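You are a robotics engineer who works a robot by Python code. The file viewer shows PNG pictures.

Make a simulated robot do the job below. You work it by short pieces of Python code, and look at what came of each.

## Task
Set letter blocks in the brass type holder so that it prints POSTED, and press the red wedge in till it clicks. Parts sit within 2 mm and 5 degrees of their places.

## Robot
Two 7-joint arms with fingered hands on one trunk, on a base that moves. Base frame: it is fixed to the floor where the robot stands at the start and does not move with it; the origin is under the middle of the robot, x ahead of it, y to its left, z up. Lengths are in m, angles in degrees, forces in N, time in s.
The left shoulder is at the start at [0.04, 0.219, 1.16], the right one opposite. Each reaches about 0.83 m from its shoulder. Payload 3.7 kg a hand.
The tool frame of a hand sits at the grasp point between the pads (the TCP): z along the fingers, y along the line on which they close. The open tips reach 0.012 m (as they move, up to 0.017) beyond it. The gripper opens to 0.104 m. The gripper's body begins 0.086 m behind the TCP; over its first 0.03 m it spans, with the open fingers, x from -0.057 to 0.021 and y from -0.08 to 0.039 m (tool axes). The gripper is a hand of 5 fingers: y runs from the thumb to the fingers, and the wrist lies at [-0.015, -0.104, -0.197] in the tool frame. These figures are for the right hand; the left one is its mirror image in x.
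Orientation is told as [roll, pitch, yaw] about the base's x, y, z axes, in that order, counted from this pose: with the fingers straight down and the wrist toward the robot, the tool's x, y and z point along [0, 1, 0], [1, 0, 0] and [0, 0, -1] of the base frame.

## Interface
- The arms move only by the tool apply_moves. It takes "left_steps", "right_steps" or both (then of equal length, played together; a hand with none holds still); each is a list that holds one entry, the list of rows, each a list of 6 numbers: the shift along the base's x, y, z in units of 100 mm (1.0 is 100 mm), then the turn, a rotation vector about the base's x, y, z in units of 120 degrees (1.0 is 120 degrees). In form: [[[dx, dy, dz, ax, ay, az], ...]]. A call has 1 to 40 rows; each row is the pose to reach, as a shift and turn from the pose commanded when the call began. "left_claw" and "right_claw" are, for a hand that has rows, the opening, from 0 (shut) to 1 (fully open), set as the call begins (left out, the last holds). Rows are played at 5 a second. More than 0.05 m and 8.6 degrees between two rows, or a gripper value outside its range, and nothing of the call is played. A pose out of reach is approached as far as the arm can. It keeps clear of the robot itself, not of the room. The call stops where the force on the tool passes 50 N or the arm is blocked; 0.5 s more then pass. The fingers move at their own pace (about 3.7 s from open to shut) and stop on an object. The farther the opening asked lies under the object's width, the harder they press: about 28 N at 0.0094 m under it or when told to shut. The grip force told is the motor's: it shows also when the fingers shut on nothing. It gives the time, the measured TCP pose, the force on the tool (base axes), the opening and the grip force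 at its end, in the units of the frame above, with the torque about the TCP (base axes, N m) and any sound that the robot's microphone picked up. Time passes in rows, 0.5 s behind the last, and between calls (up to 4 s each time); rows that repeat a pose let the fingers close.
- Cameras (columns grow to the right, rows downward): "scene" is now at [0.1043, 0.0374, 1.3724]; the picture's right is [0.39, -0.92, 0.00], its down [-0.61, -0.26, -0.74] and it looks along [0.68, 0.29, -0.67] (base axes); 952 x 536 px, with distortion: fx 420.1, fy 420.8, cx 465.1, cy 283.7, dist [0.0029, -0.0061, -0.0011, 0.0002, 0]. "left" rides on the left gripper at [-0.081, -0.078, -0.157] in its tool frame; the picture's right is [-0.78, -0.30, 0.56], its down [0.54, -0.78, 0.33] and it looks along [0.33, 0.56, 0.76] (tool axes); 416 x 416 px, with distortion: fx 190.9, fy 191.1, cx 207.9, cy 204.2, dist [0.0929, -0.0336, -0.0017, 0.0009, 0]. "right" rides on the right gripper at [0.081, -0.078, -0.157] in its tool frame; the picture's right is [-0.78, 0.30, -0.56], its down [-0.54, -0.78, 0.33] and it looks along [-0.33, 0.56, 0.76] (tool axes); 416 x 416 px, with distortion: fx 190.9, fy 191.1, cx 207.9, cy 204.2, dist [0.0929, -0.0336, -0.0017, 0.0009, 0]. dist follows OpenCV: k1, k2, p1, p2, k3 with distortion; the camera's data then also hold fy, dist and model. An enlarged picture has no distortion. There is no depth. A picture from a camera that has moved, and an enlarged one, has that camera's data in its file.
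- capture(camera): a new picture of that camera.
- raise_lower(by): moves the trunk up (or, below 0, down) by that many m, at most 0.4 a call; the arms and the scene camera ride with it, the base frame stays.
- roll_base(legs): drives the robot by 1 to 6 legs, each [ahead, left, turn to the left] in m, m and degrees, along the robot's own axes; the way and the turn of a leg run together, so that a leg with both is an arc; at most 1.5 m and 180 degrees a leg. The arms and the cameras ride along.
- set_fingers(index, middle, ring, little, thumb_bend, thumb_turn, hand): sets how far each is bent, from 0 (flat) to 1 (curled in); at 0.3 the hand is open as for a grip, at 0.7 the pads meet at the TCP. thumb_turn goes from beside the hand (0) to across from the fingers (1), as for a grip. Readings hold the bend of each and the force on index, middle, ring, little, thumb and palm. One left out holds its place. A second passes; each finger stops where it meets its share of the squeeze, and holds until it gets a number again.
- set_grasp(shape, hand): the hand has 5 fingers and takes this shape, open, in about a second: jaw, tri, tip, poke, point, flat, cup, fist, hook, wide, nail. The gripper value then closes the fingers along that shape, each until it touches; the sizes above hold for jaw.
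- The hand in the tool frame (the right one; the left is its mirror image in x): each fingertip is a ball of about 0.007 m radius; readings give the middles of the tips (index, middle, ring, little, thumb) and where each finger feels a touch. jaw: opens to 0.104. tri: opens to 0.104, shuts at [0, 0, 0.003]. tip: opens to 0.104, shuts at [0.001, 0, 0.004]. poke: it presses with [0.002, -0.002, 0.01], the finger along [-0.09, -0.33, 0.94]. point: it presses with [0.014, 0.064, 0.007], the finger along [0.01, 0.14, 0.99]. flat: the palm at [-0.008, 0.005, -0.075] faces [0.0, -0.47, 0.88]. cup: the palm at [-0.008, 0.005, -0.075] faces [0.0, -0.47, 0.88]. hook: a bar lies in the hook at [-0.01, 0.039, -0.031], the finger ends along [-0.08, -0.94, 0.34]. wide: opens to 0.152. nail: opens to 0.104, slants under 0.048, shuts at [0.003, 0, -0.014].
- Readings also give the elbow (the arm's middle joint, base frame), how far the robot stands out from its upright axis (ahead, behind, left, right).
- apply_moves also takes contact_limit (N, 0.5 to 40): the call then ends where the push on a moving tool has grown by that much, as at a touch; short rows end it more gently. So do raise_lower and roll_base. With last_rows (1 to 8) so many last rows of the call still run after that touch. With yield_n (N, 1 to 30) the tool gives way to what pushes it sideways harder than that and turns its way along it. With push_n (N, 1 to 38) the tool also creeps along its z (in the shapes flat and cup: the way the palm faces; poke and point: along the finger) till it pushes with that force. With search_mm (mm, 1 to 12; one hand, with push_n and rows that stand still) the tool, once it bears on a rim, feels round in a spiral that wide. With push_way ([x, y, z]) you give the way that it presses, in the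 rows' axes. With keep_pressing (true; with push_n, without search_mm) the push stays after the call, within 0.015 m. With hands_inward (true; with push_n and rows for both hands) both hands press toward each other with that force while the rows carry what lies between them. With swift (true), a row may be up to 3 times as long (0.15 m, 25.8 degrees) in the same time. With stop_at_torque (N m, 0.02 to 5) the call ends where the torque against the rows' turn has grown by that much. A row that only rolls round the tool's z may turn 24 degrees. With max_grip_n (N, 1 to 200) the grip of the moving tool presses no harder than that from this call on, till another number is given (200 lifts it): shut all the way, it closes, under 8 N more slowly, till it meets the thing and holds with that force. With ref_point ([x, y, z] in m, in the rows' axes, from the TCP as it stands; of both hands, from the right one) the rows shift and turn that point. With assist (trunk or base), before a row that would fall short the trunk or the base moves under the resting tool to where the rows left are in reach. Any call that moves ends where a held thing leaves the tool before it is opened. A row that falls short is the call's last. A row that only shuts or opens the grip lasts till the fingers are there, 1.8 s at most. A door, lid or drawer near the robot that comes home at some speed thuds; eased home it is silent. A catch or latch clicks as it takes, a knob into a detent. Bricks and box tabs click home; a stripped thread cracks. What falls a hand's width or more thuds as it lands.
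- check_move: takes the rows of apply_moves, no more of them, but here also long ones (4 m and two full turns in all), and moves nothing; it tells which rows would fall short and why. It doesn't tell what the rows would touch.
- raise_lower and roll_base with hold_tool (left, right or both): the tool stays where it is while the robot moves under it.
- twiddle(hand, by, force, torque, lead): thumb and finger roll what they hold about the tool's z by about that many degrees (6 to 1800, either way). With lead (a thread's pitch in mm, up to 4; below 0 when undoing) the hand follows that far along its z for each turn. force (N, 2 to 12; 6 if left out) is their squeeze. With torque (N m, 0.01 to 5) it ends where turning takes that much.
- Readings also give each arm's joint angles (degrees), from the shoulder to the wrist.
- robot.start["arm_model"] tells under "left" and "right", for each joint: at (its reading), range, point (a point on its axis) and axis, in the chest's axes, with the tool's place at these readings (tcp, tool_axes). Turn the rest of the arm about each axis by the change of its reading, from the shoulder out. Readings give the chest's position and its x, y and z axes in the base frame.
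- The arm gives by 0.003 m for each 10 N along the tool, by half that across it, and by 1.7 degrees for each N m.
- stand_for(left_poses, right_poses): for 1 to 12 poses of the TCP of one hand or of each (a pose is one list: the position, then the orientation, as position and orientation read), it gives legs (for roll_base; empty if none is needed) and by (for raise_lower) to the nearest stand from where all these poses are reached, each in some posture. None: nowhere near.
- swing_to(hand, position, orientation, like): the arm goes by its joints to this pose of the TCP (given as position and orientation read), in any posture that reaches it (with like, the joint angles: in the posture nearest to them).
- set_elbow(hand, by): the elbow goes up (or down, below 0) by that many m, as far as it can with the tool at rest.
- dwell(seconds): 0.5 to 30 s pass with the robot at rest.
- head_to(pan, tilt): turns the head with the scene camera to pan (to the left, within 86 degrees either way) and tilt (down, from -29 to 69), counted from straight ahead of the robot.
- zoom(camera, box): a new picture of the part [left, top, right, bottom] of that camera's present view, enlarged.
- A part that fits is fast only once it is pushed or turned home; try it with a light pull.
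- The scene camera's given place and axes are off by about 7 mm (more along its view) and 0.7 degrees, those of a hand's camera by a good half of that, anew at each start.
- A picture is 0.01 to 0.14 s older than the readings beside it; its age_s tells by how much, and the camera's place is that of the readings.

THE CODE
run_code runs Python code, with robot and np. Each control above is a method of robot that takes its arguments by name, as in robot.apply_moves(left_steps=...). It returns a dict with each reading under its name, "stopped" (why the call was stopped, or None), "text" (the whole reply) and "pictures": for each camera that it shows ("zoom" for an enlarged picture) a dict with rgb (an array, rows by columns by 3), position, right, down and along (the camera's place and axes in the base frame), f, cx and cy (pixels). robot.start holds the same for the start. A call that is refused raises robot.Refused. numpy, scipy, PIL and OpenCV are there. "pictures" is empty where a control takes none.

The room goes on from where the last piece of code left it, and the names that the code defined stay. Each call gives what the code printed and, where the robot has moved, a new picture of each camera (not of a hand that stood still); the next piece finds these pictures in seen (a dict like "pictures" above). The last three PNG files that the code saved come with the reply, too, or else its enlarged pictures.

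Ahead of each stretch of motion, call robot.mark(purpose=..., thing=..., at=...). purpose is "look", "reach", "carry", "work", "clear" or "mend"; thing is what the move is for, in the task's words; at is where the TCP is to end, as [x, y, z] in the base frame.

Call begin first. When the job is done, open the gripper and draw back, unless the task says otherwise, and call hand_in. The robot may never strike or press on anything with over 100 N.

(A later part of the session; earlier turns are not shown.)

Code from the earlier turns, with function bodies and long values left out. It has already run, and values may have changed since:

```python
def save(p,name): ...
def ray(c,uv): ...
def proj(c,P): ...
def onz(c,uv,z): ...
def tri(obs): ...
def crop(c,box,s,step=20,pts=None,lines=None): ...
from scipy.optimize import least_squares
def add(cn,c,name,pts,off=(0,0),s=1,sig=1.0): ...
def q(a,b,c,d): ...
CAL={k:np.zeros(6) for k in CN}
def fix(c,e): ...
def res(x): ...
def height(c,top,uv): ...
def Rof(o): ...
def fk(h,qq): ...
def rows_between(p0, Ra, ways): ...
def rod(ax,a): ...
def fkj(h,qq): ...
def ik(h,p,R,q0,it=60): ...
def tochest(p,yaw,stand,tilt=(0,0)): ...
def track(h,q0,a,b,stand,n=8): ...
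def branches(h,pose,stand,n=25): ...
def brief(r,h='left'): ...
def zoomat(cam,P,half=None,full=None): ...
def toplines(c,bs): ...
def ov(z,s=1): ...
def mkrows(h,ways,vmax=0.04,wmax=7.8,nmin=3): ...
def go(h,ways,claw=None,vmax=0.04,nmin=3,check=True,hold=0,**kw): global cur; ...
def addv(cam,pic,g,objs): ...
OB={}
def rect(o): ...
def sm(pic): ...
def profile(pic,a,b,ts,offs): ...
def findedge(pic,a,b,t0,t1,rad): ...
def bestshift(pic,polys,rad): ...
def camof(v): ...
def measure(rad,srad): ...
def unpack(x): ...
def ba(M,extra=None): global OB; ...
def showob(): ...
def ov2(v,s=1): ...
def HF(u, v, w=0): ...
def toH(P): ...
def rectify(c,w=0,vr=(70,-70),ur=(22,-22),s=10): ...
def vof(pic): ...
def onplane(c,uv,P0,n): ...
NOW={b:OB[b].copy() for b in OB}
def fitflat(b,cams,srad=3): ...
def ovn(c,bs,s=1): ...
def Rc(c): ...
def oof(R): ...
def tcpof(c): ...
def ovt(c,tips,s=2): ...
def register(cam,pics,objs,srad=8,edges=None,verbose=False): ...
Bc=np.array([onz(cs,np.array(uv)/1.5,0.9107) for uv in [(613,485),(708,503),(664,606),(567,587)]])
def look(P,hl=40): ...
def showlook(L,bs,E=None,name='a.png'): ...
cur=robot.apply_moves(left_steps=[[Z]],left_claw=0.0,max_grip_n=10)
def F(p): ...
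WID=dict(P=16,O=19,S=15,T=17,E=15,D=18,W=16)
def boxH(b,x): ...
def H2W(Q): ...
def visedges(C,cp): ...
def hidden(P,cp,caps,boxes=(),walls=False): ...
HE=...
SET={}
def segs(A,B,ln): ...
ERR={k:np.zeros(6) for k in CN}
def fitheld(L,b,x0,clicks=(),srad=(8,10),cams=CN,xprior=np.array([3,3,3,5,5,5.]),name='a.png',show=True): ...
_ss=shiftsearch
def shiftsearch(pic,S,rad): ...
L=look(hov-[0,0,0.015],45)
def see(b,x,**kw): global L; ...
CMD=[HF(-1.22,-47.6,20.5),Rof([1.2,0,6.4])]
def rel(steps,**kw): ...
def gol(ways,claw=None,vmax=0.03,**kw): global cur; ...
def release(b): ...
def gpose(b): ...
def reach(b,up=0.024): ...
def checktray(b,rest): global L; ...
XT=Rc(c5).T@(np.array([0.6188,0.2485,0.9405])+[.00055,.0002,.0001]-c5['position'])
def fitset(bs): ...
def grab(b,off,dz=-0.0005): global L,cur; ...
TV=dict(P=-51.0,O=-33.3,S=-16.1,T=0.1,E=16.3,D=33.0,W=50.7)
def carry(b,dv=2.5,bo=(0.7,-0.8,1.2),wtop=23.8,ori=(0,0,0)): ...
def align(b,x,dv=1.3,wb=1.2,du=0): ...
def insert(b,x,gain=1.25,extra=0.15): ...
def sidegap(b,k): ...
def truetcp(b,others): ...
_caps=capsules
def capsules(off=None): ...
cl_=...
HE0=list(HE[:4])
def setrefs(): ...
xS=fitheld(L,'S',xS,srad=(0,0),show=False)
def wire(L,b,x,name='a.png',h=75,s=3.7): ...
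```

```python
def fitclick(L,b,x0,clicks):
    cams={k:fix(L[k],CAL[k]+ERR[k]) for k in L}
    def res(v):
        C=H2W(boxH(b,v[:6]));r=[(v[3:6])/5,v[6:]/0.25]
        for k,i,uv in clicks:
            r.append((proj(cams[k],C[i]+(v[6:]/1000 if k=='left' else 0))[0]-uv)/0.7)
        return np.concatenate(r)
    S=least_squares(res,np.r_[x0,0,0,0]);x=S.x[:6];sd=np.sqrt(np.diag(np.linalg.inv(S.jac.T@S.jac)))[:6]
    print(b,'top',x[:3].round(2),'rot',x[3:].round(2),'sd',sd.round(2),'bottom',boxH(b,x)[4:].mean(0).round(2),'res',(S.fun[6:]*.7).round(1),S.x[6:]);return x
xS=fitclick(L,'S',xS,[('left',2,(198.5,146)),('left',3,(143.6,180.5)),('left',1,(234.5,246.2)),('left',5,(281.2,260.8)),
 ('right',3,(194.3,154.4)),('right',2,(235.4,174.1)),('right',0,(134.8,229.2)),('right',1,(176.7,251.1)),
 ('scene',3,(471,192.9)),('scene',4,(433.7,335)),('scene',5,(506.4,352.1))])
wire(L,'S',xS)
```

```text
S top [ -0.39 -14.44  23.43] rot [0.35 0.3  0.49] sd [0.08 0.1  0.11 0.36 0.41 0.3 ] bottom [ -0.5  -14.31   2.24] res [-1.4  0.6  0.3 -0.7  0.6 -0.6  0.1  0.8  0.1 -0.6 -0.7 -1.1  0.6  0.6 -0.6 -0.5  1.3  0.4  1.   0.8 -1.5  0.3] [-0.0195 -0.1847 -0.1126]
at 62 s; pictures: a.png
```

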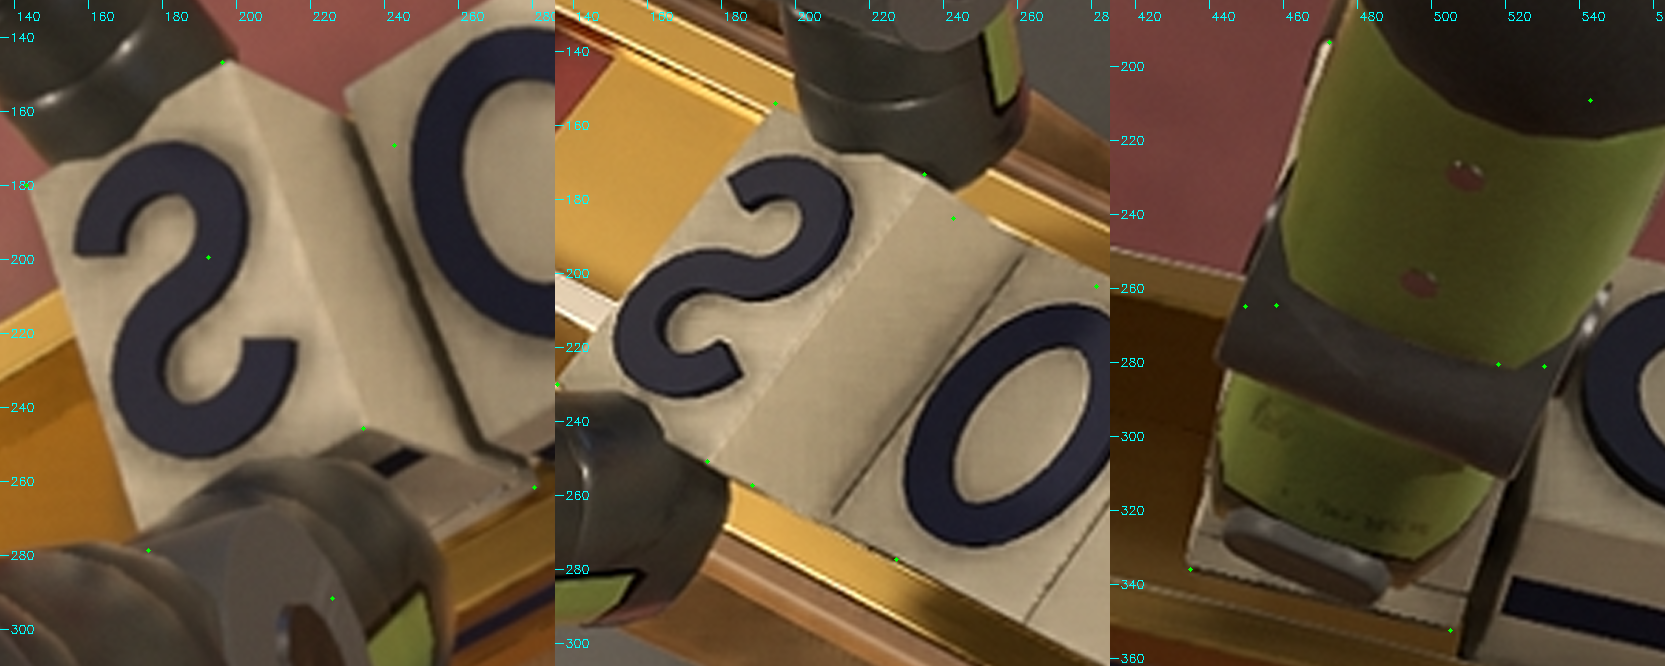

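```python
WID['S']=15.3;TV['S']=-16.0
def insert(b,x,gain=1.15,extra=0.12,rot=False):
    Bx=boxH(b,x);bu=Bx[4:].mean(0)[0]*0.75+x[0]*0.25;wb=Bx[4:,2].min();du=-bu*gain;dv=TV[b]-extra-x[1];dw=12.3-x[2];d0=-(wb-0.6)
    rows=[(du,0,d0*0.5),(du,0,d0),(du,0,d0-1.0),(du,0,d0-2.5),(du,.35*dv,d0+(dw-d0)*0.5),(du,.75*dv,d0+(dw-d0)*0.7),(du,dv,d0+(dw-d0)*0.87),(du,dv,dw)]
    r=rel(rows,contact_limit=4)
    return see(b,x+[du,dv,dw,0,0,0] if r['stopped'] is None else x+[du,0,-wb,0,0,0],xprior=np.array([2,2,2,.4,.4,.6]),srad=(20,4))
xS=insert('S',xS)
```

```text
t 64.1 stop None tcpH [  0.  -12.8  13.1] [-0.1, -0.1, 5.1] F [0.1, -0.6, -0.1] None w 0.0197 [9.1, 0.0, 0.0, 0.0, 8.9, 0.1] []
S top [  0.01 -16.09  13.04] rot [0.54 0.32 0.24] sd [0.08 0.19 0.24 0.3  0.35 0.31] rms 0.51 bottom [ -0.11 -15.89  -8.16] tcp [  0.03 -12.81  13.07]
at 64 s; pictures: scene, left, a.png
```

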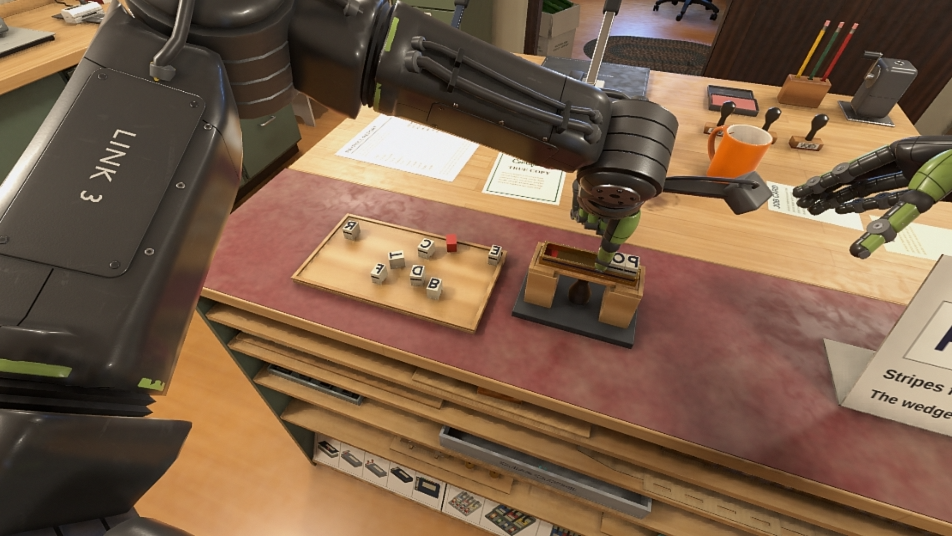

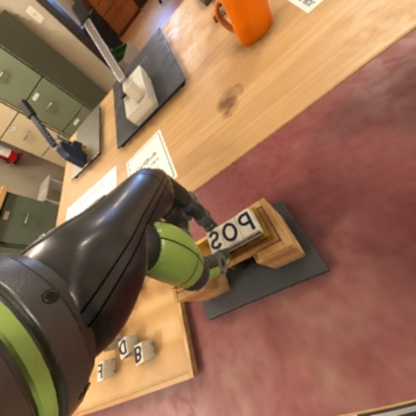

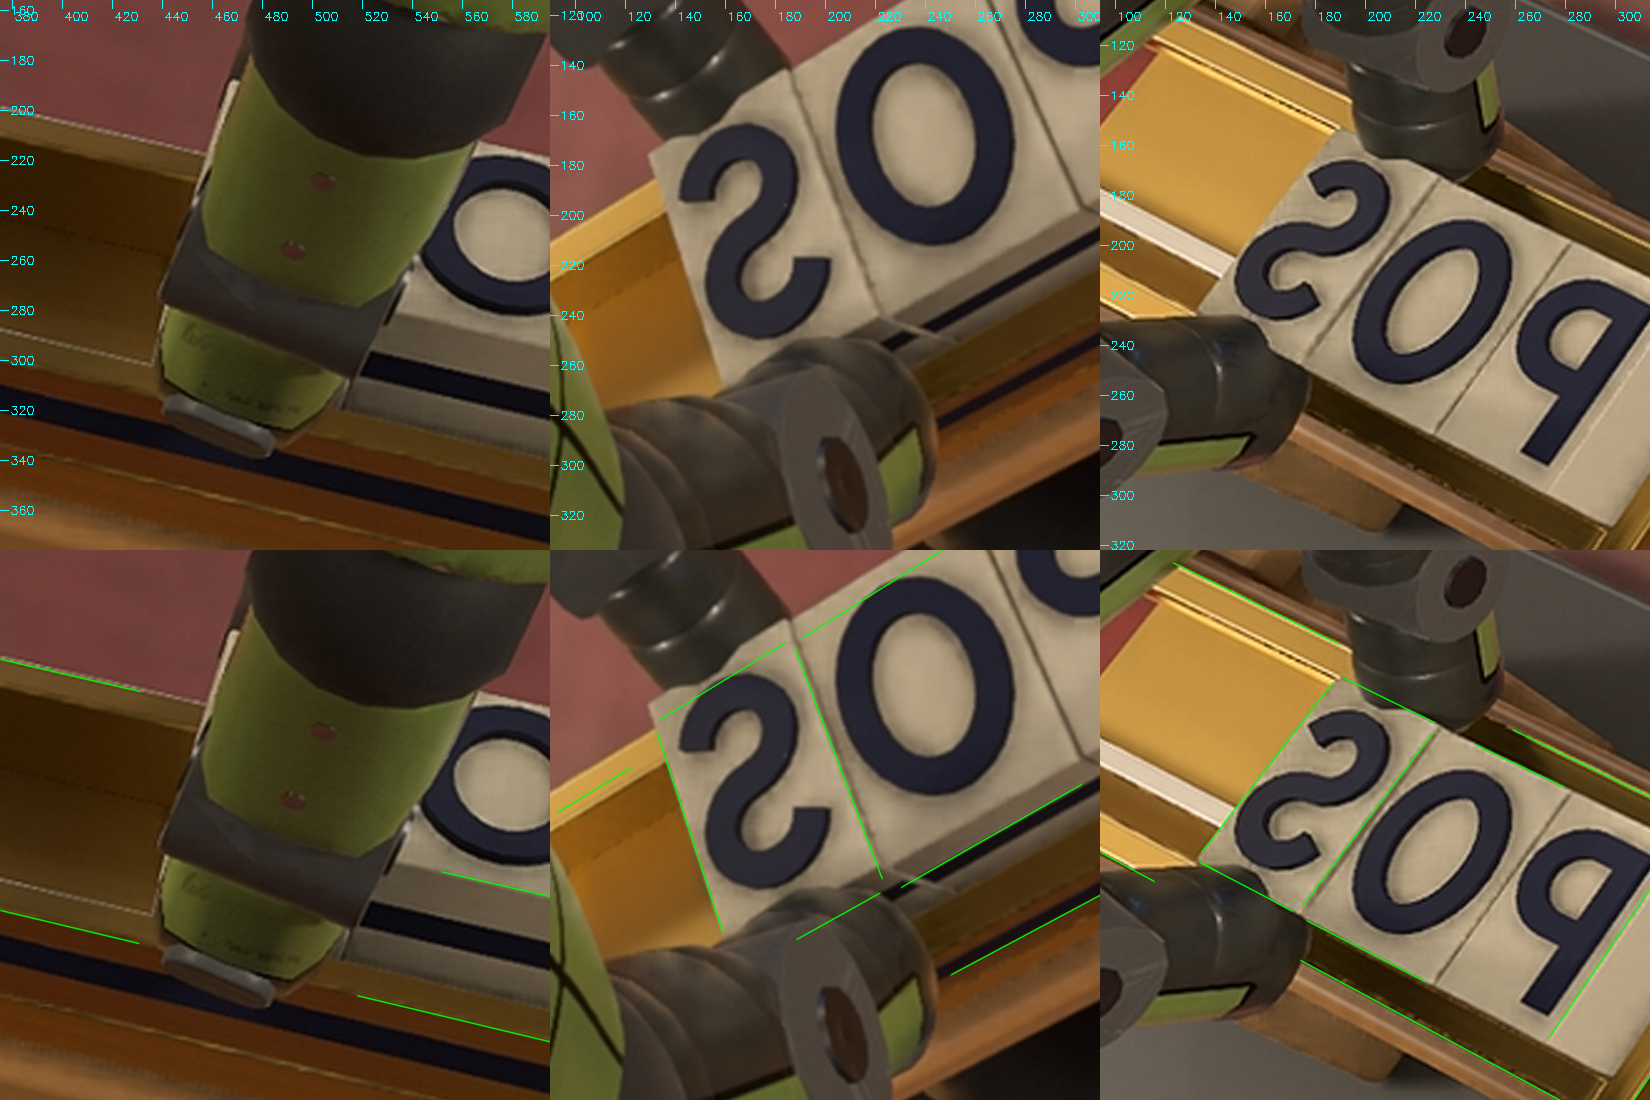

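```python
SET['S']=np.r_[xS[:2],12.35,0,0,xS[5]]
release('S');reach('T')
checktray('T','TEDW');off=truetcp('T','DW')
zh=zoomat('scene',OB['H'][:3]);zr=zoomat('right',HF(0,0,8),42);save(np.hstack([zh['rgb'][60:476],zr['rgb']]),'b.png')
```

```text
t 66.1 stop None tcpH [ -0.1 -13.7  33.6] [-0.1, -0.1, 5.1] F [-0.3, -0.1, 0.5] None w 0.0351 [0.0, 0.1, 0.0, 0.0, 0.0, 0.0] []
t 71.1 stop None err mm [ 0.3  1.1 -0. ] [0.0, -0.1, 128.4] F [-0.1, 0.6, -0.4] w 0.0351 [0.0, 0.1, 0.0, 0.1, 0.1, 0.1] [108.3, 26.5, -129.6, 72.2, 103.5, -101.8, 159.1]
scene [ 0.42 -0.21] 0.97 0.52
left [1.74 1.34] -0.29 0.36
right [-1.25 -3.22] -0.23 0.4
left reg [-1.2574  1.0591  1.6958] [-0.05   -0.0833  0.0563] 36 0.7422878274844843
['T', 'D', 'W'] true-CMD mm [0.37 1.55 1.47] ori [  0.09  -0.32 128.31] [  0.     0.   128.43]
at 71 s; pictures: scene, left, a.png, b.png
```

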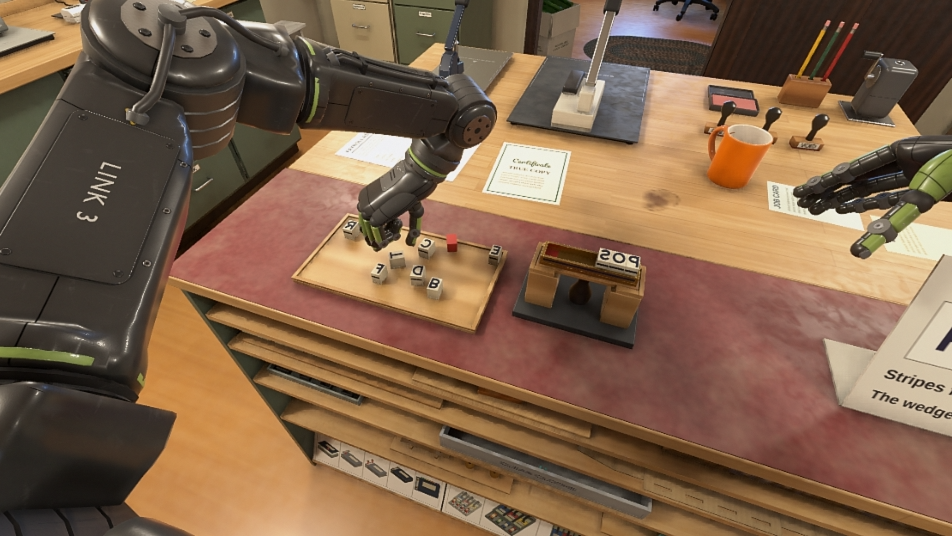

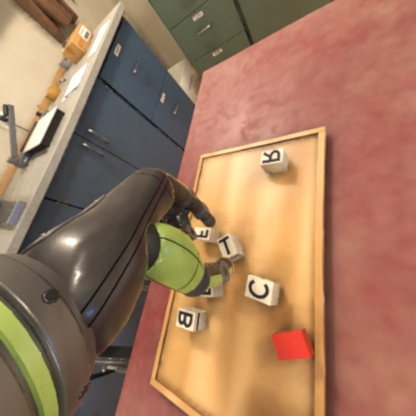

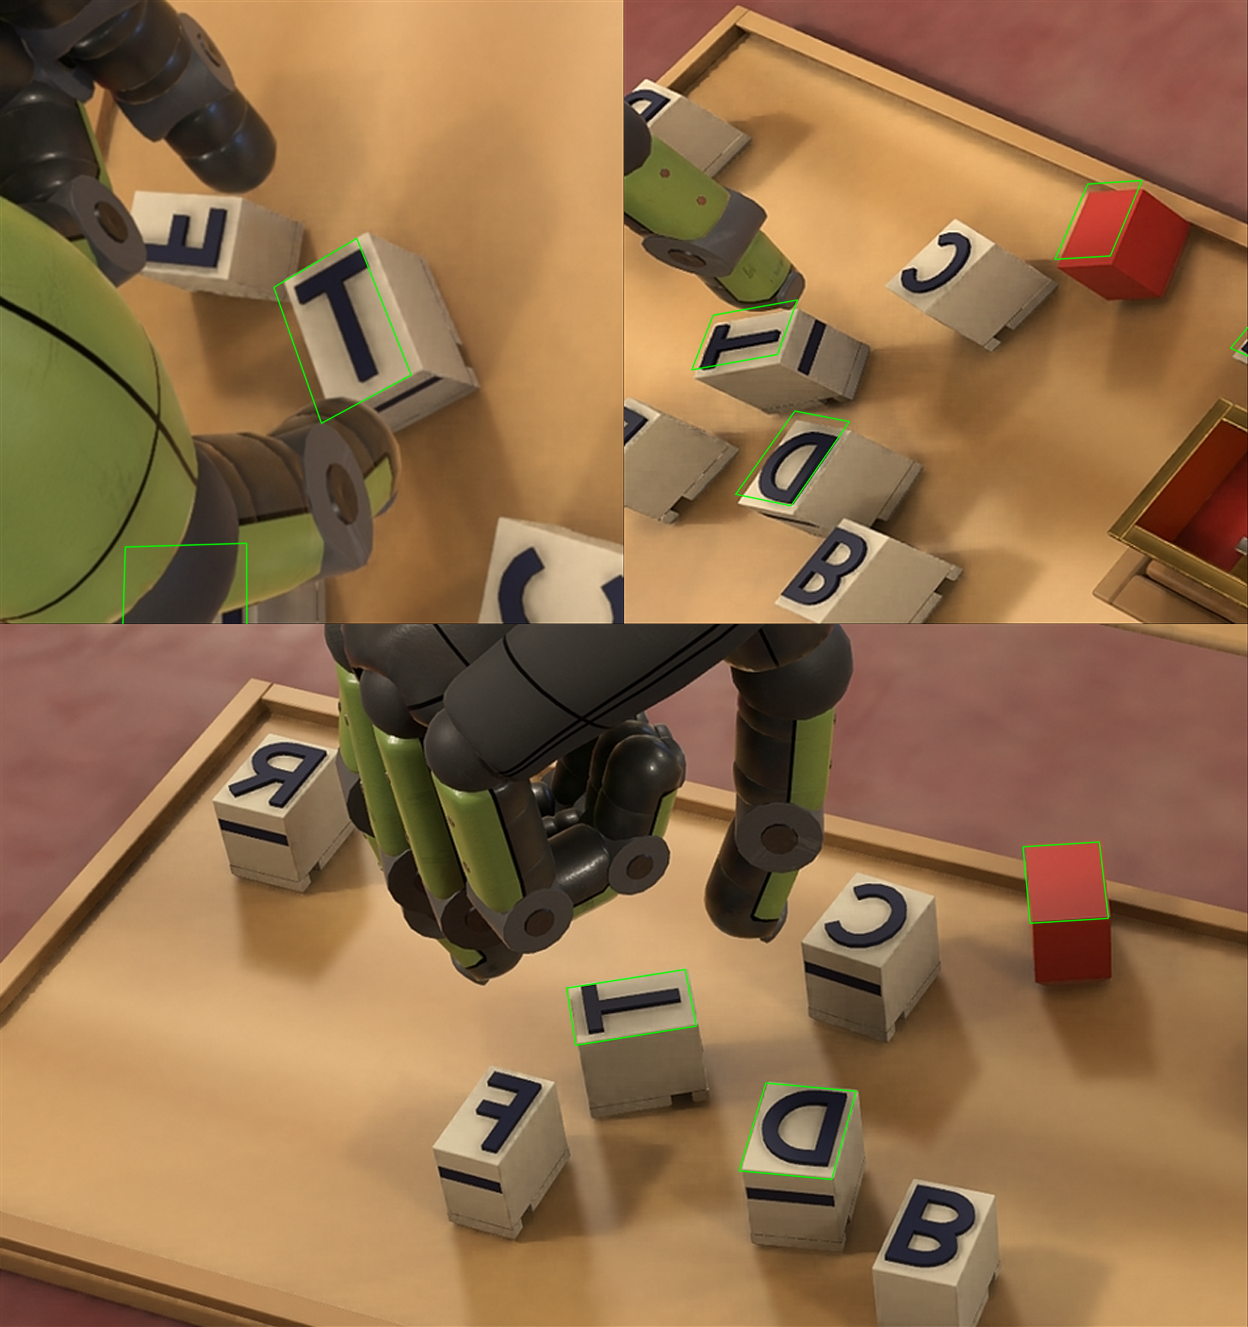

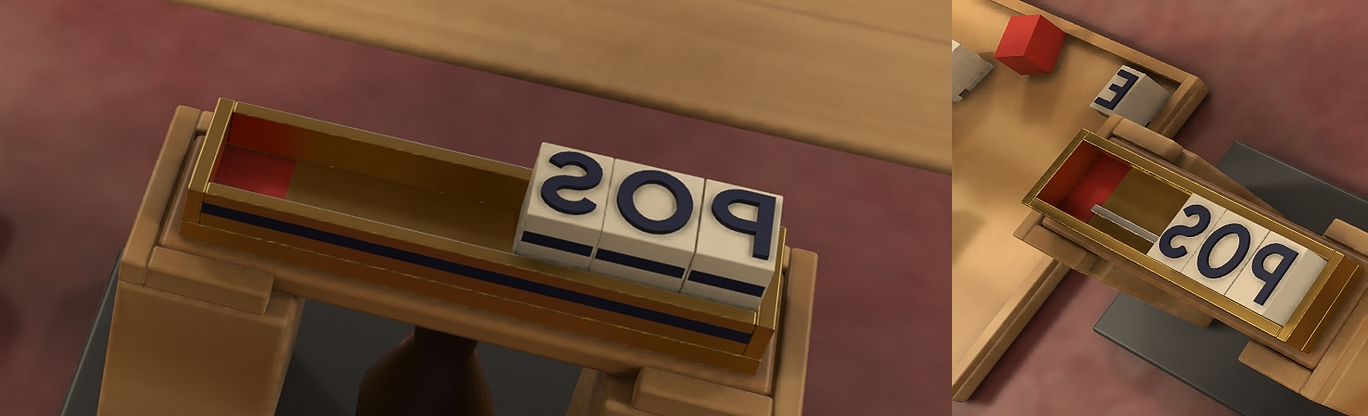

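```python
cs=fix(L['scene'],'scene')
def cor(uvs): return np.array([onz(cs,(np.array(uv)-[0,624])/1.311,0.9107) for uv in uvs])
Fc=cor([(497,1068),(554,1081),(497,1160),(433,1143)]);Cc=cor([(856,873),(934,893),(883,969),(803,945)]);Bc2=cor([(917,1179),(994,1187),(960,1275),(878,1265)])
def ing(b,P): o=NOW[b];return ((P-o[:3])@rod([0,0,1],o[3])*1000).round(1)[:,:2].tolist()
print('T:F',ing('T',Fc),'C',ing('T',Cc));print('D:B',ing('D',Bc2),'C',ing('D',Cc),'F',ing('D',Fc));print(Bc2.mean(0)-Bc.mean(0))
def rowpic(name='b.png'):
    zh=zoomat('scene',OB['H'][:3]);e=register('scene',[zh],['H'],srad=3,verbose=True)
    save(np.vstack([rectify(fix(zh,e),12.35),rectify(fix(zh,e),0)]),name);return fix(zh,e)
rowpic()
for P_ in ing('T',Fc)+ing('T',Cc): assert not(abs(P_[0])<38 and abs(P_[1])<10)
grab('T',off*[1,1,0.7])
```

```text
T:F [[27.8, 11.5], [17.2, 17.7], [30.1, 36.8], [41.7, 29.4]] C [[-50.7, -29.7], [-65.4, -19.8], [-51.2, 0.7], [-36.5, -10.2]]
D:B [[-9.9, -25.2], [-10.0, -40.2], [-33.1, -37.6], [-32.6, -22.0]] C [[75.4, 3.5], [71.3, -13.8], [47.2, -7.7], [52.1, 9.9]] F [[9.2, 62.4], [7.1, 50.3], [-15.3, 55.6], [-12.4, 69.1]]
[0.0018 0.0001 0.    ]
scene reg [-0.0284 -0.1137  0.2992] [-0.0516 -0.0323 -0.0454] 29 0.6920109435454417
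t 72.5 stop None err mm [ 0.1  0.7 -0. ] [0.0, -0.1, 128.4] F [0.1, -0.3, -0.3] w 0.0351 [0.0, 0.1, 0.0, 0.0, 0.0, 0.0] [105.3, 26.1, -129.6, 71.7, 102.3, -99.7, 160.3]
pre [ 0.5596 -0.003 ] 0.5594824354171264
74.0 None 0.0199 [9.4, 0.1, 0.0, 0.0, 9.3, 0.0] [[0.0002, 0.0111, 0.0039], None, None, None, [0.0003, -0.013, 0.0031]] [0.1, -0.4, -0.1]
at 74 s; pictures: scene, left, b.png, a.png
```

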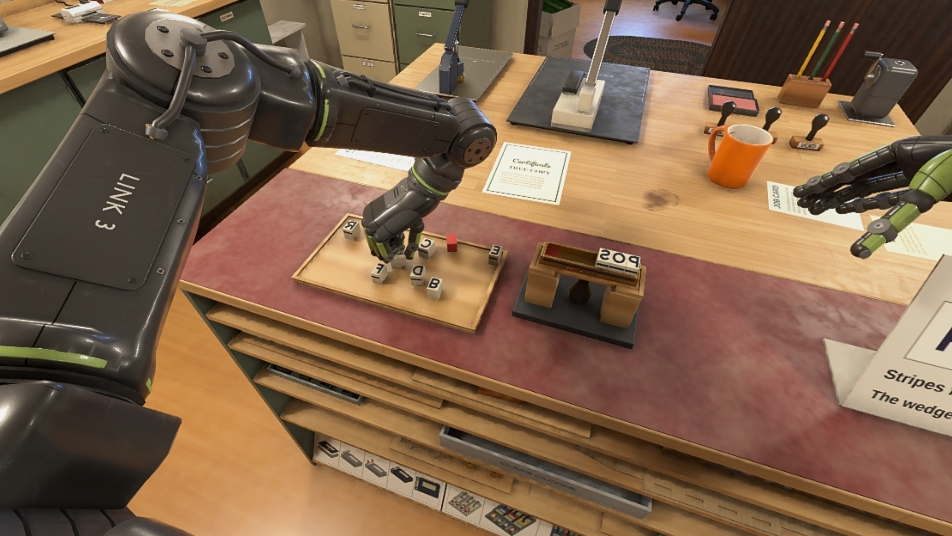

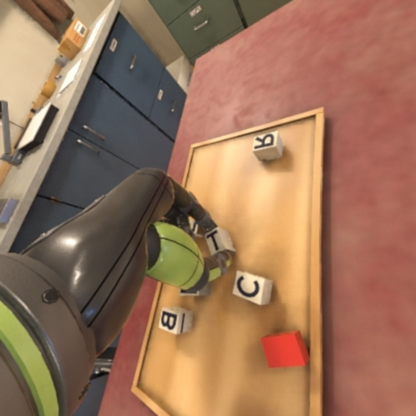

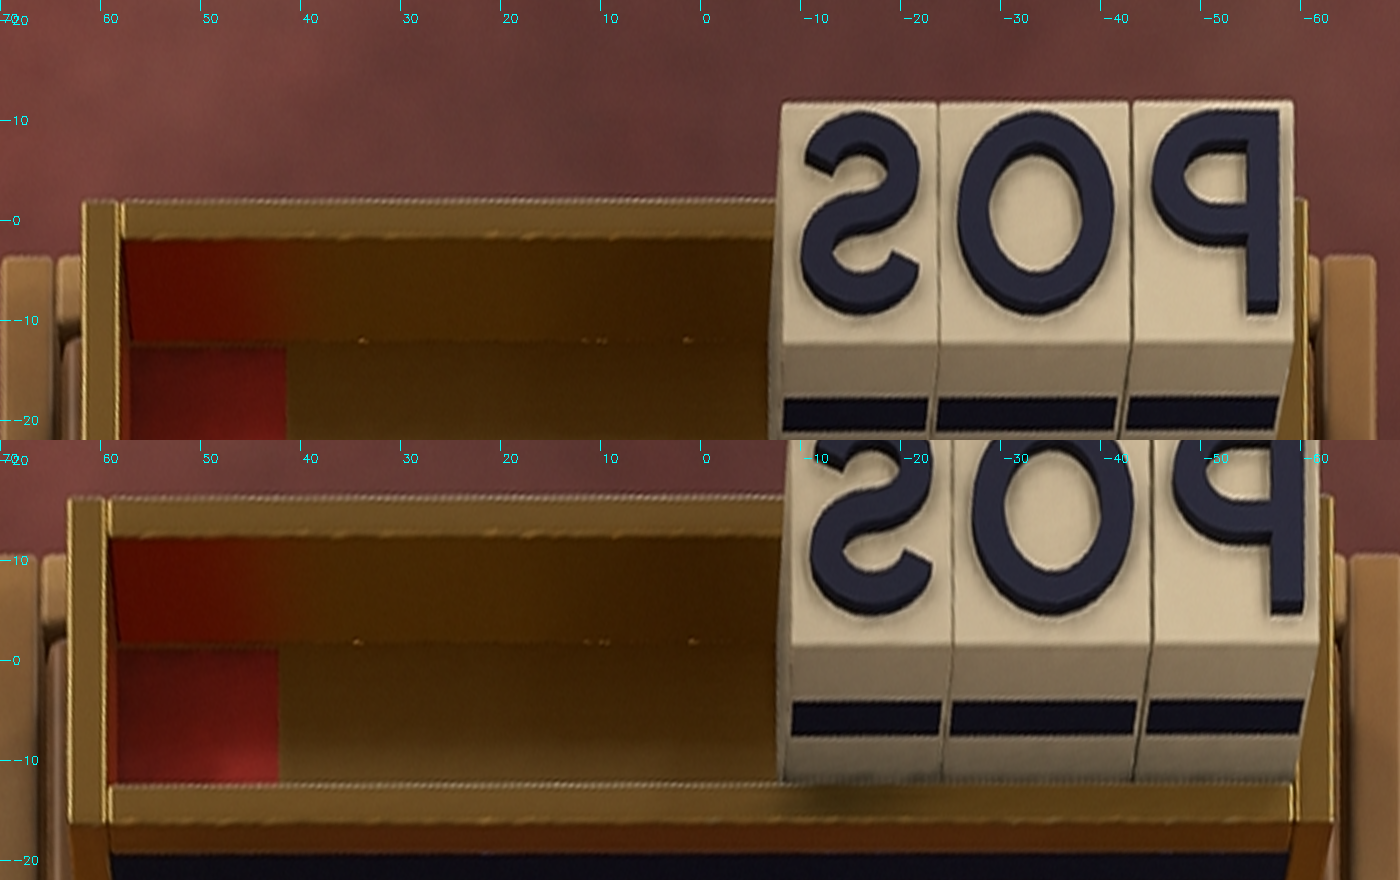

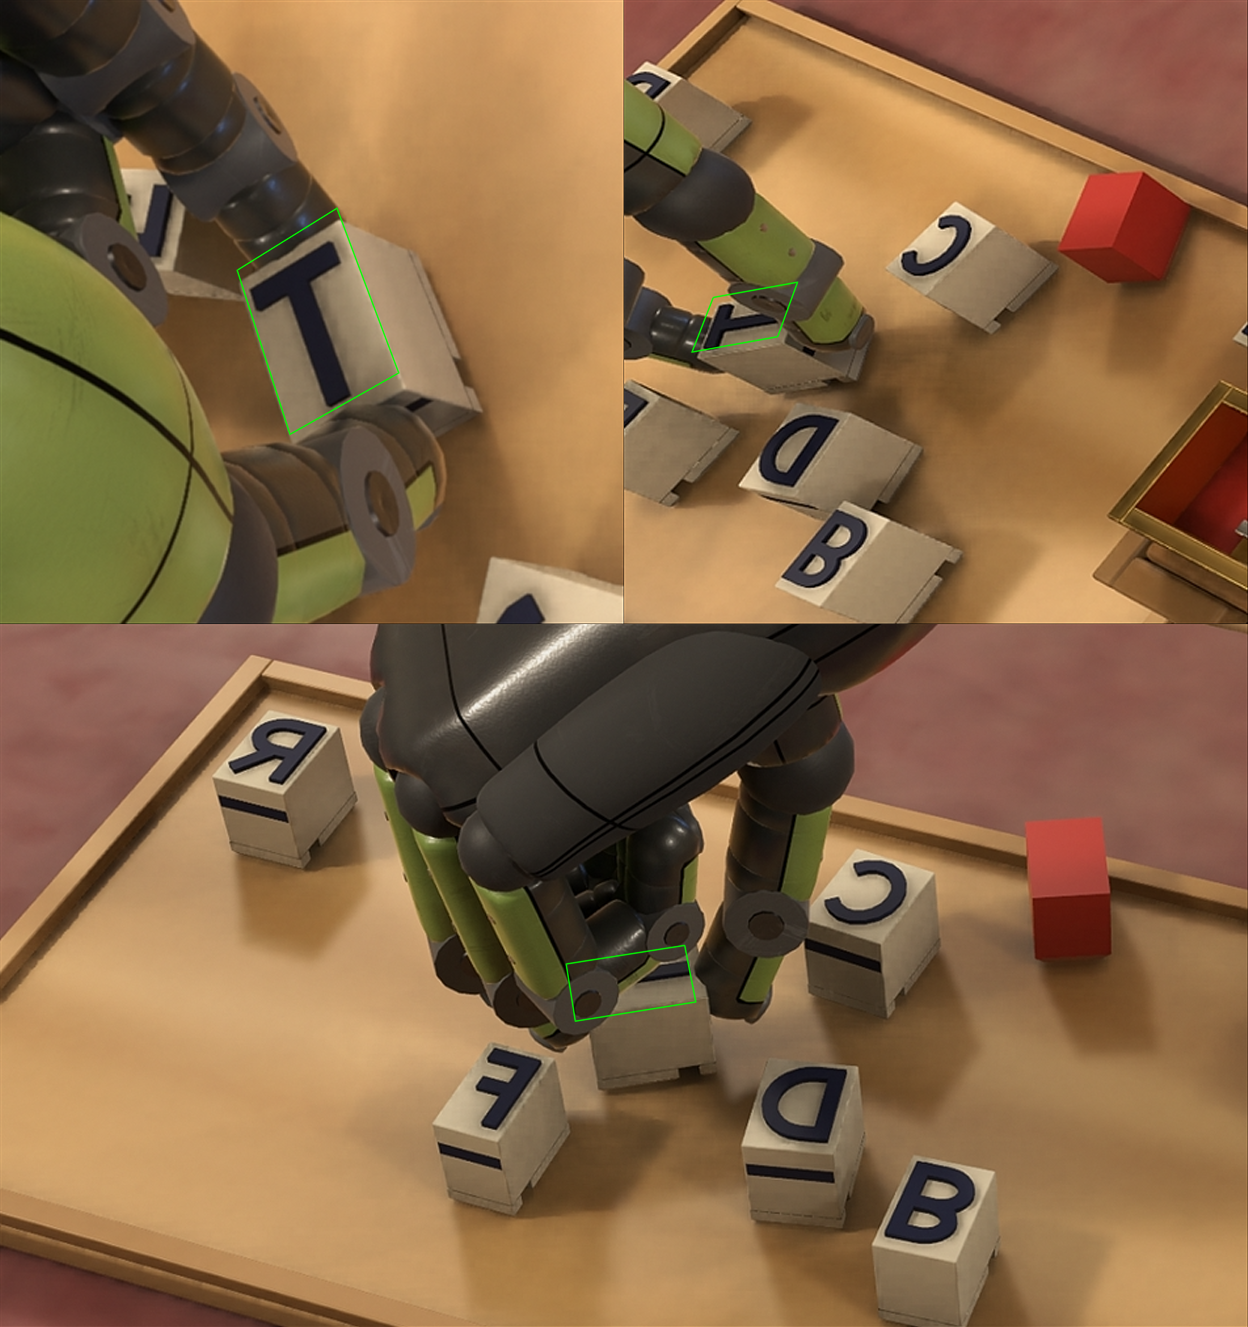

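```python
WID['S']=15.6;WID['O']=19.15
SET['P']=np.array([-0.15,-51.25,12.35,0,0,0.2]);SET['O']=np.array([-0.25,-33.55,12.35,0,0,0.1]);SET['S']=np.array([-0.2,-16.0,12.35,0,0,0.]);setrefs()
TV.update(T=0.35,E=16.4,D=32.95)
xT=carry('T',dv=2.5,bo=(0.0,-3.0,1.8),wtop=24.0)
print({k:(v[:3]*1000,np.degrees(v[3:])) for k,v in ERR.items()});wire(L,'T',xT,'b.png')
```

```text
t 79.4 stop None err mm [-0.5 -1.1  0.6] [-0.2, 0.0, 5.4] F [-0.2, -0.3, -1.0] w 0.02 [9.2, 0.0, 0.1, 0.0, 9.3, 0.1] [116.4, 17.8, -115.6, 99.3, 73.6, -63.7, 88.1]
T top [-1.42  3.5  23.95] rot [ 0.53 -1.16  0.11] sd [0.07 0.11 0.13 0.25 0.27 0.23] rms 0.58 bottom [-0.99  3.7   2.75] tcp [-0.56  4.82 22.77]
{'scene': (array([-0.4348,  0.2329, -0.7884]), array([ 0.0097, -0.0476,  0.0158])), 'left': (array([ 0.6736, -2.1203,  1.435 ]), array([-0.0425,  0.0501, -0.138 ])), 'right': (array([-0.4017, -1.8857,  1.7104]), array([ 0.1013, -0.1082, -0.0762]))}
at 79 s; pictures: scene, left, a.png, b.png
```

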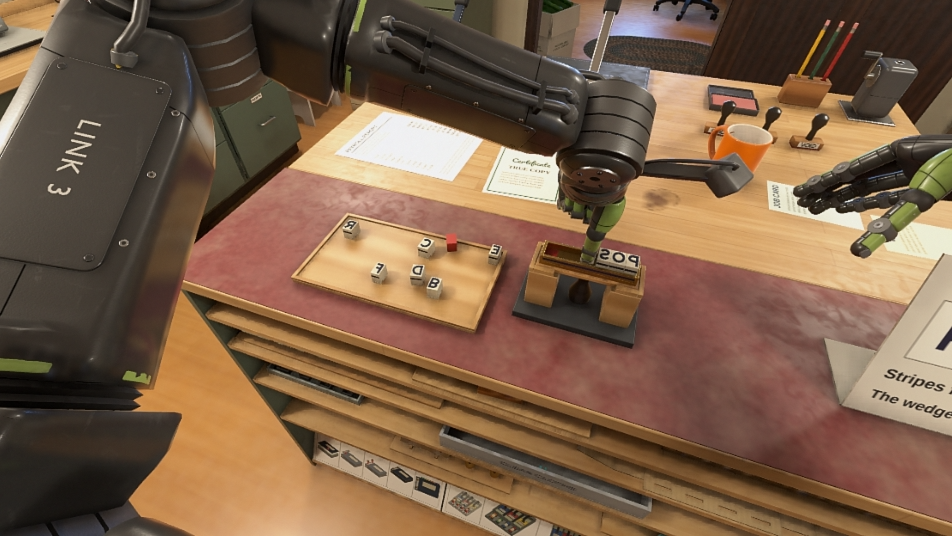

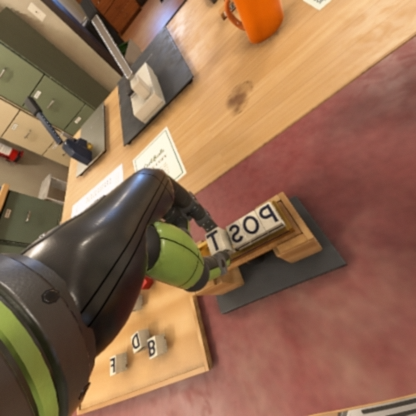

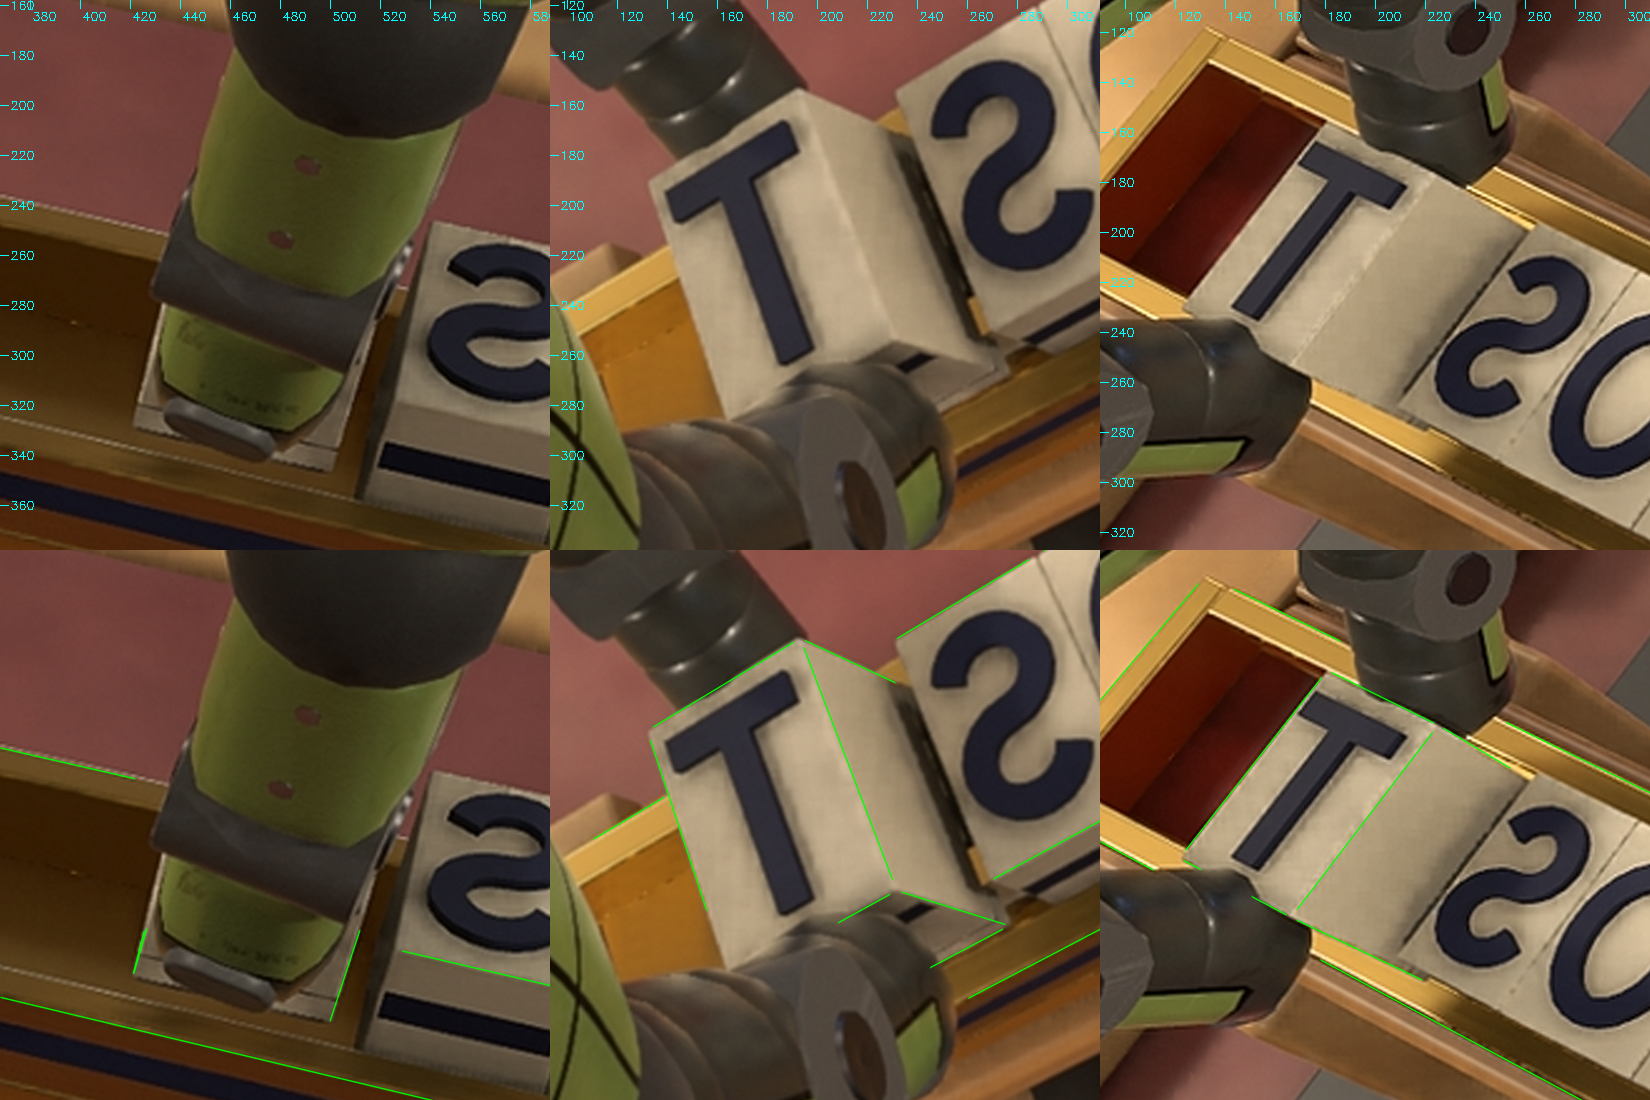

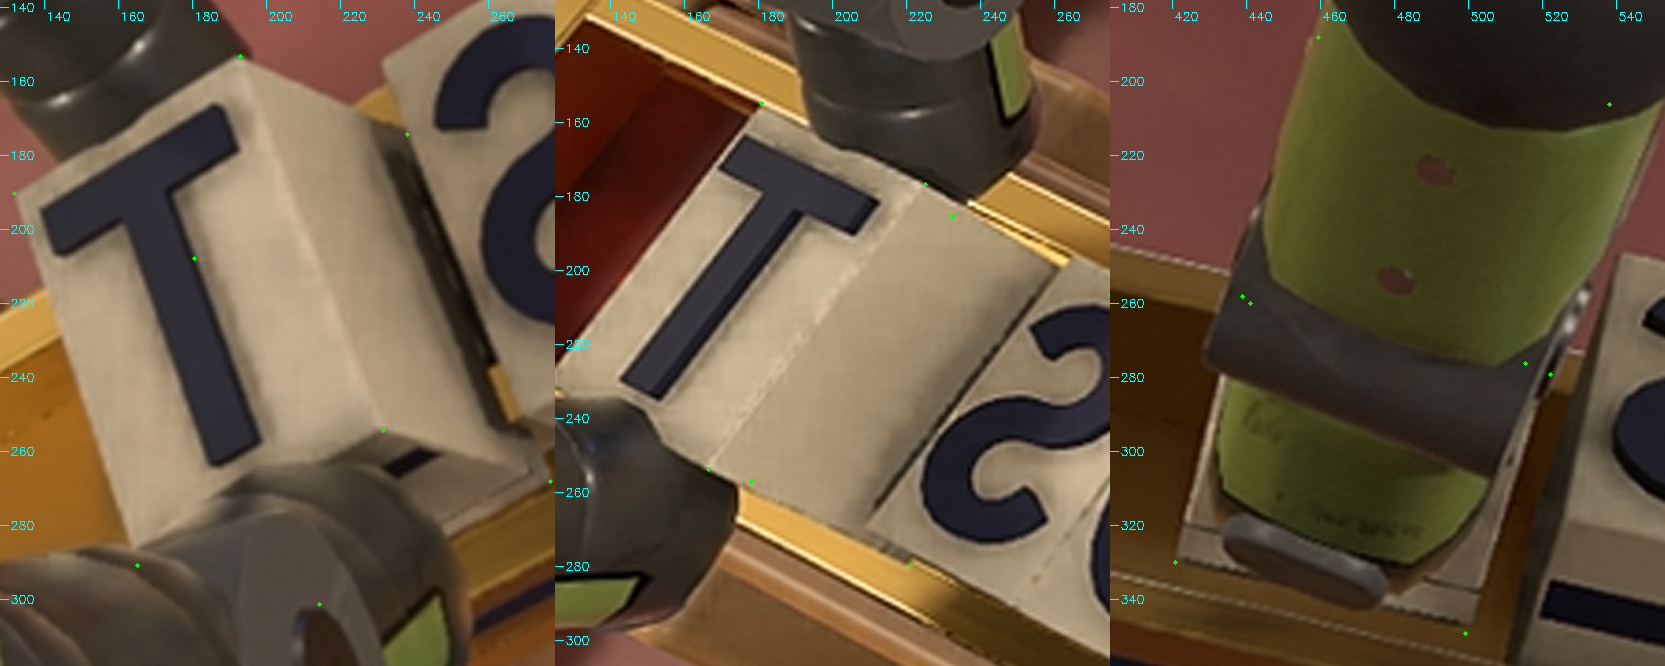

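```python
xT2=fitclick(L,'T',xT,[('left',2,(192.9,153.1)),('left',3,(132.1,191.2)),('left',1,(231.8,254.5)),('left',5,(276.9,267.2)),
 ('right',3,(180.4,155.6)),('right',2,(223.9,176.5)),('right',1,(166.1,252.9)),('right',5,(220.4,279.4)),
 ('scene',4,(421.1,328)),('scene',5,(499.8,346.6))])
c=fix(L['left'],CAL['left']+ERR['left']);DT=c['position']+Rc(c)@XT-CMD[0];print(DT*1000)
def reffull(L,name='b.png'):
    ims=[]
    for k in ('left','right'):
        c=fix(L[k],CAL[k]+ERR[k]);ims.append(crop(L[k],(0,0,416,416),2,0,lines=[proj(c,H2W(np.array(e))) for e in HE]))
    save(np.hstack(ims),name)
reffull(L)
```

```text
T top [-1.39  3.43 24.33] rot [ 0.45 -1.44  0.16] sd [0.09 0.13 0.12 0.36 0.35 0.31] bottom [-0.86  3.59  3.13] res [-0.1  0.1 -0.5 -0.9  0.2 -0.1  0.   0.7 -0.6 -1.3  0.3 -0.5 -0.4  0.4  0.2 -0.3  0.3  0.7  0.1  1. ] [-0.1836 -0.0628 -0.1718]
[ 0.4183 -1.855   0.349 ]
at 79 s; pictures: b.png
```

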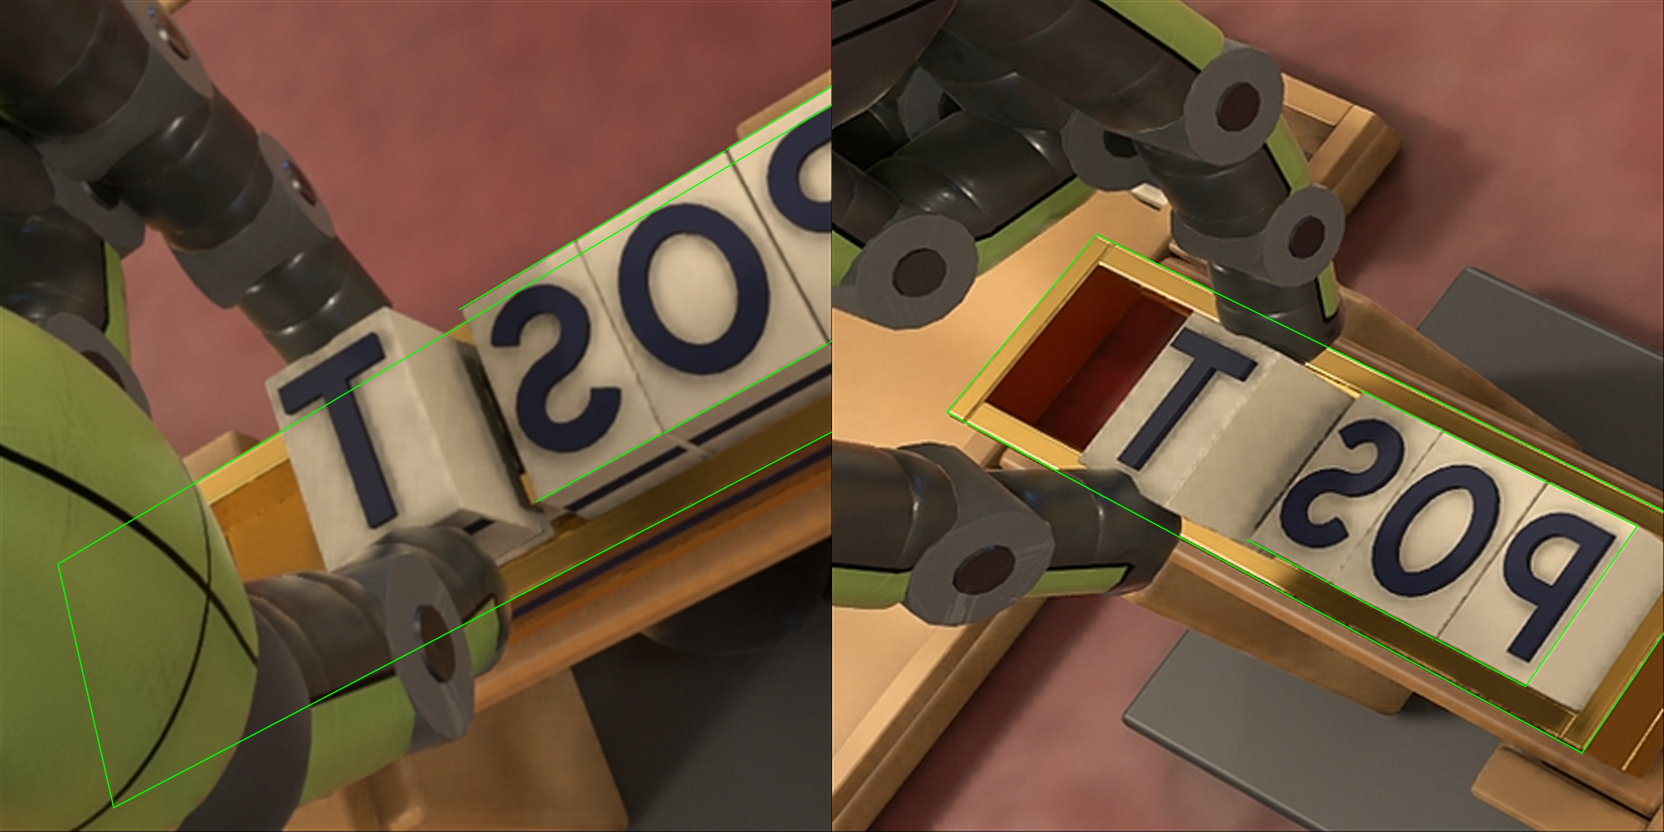

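```python
def see(b,x,**kw):
    global L
    L=look(H2W(np.array(x[:3])-[0,0,12])[0],45)
    c=fix(L['left'],'left');p=c['position']+Rc(c)@XT;ERR['left']=np.r_[Rc(L['left']).T@(CMD[0]+DT-p),0,0,0]
    return fitheld(L,b,np.array(x,float),srad=kw.pop('srad',(20,5)),**kw)
def shiftsearch(pic,S,rad): return _ss(pic,S,{'scene':4,'right':7,'left':7}[pic['cam']] if rad>=12 else rad)
xT=(xT+xT2)/2;xT[3]=0.3;xT[5]=0
xT=align('T',xT,dv=1.3,wb=1.2);wire(L,'T',xT,'b.png')
```

```text
t 80.2 stop None tcpH [ 1.6  3.5 22.1] [-0.2, 1.1, 5.3] F [0.7, 1.0, 0.5] None w 0.0205 [9.8, 0.0, 0.0, 0.0, 9.7, 0.0] []
T top [ 0.9   2.29 23.31] rot [ 0.9   1.71 -2.01] sd [0.07 0.11 0.13 0.29 0.35 0.25] rms 0.44 bottom [0.27 2.63 2.12] tcp [ 1.63  3.51 22.07]
at 80 s; pictures: scene, a.png, b.png
```

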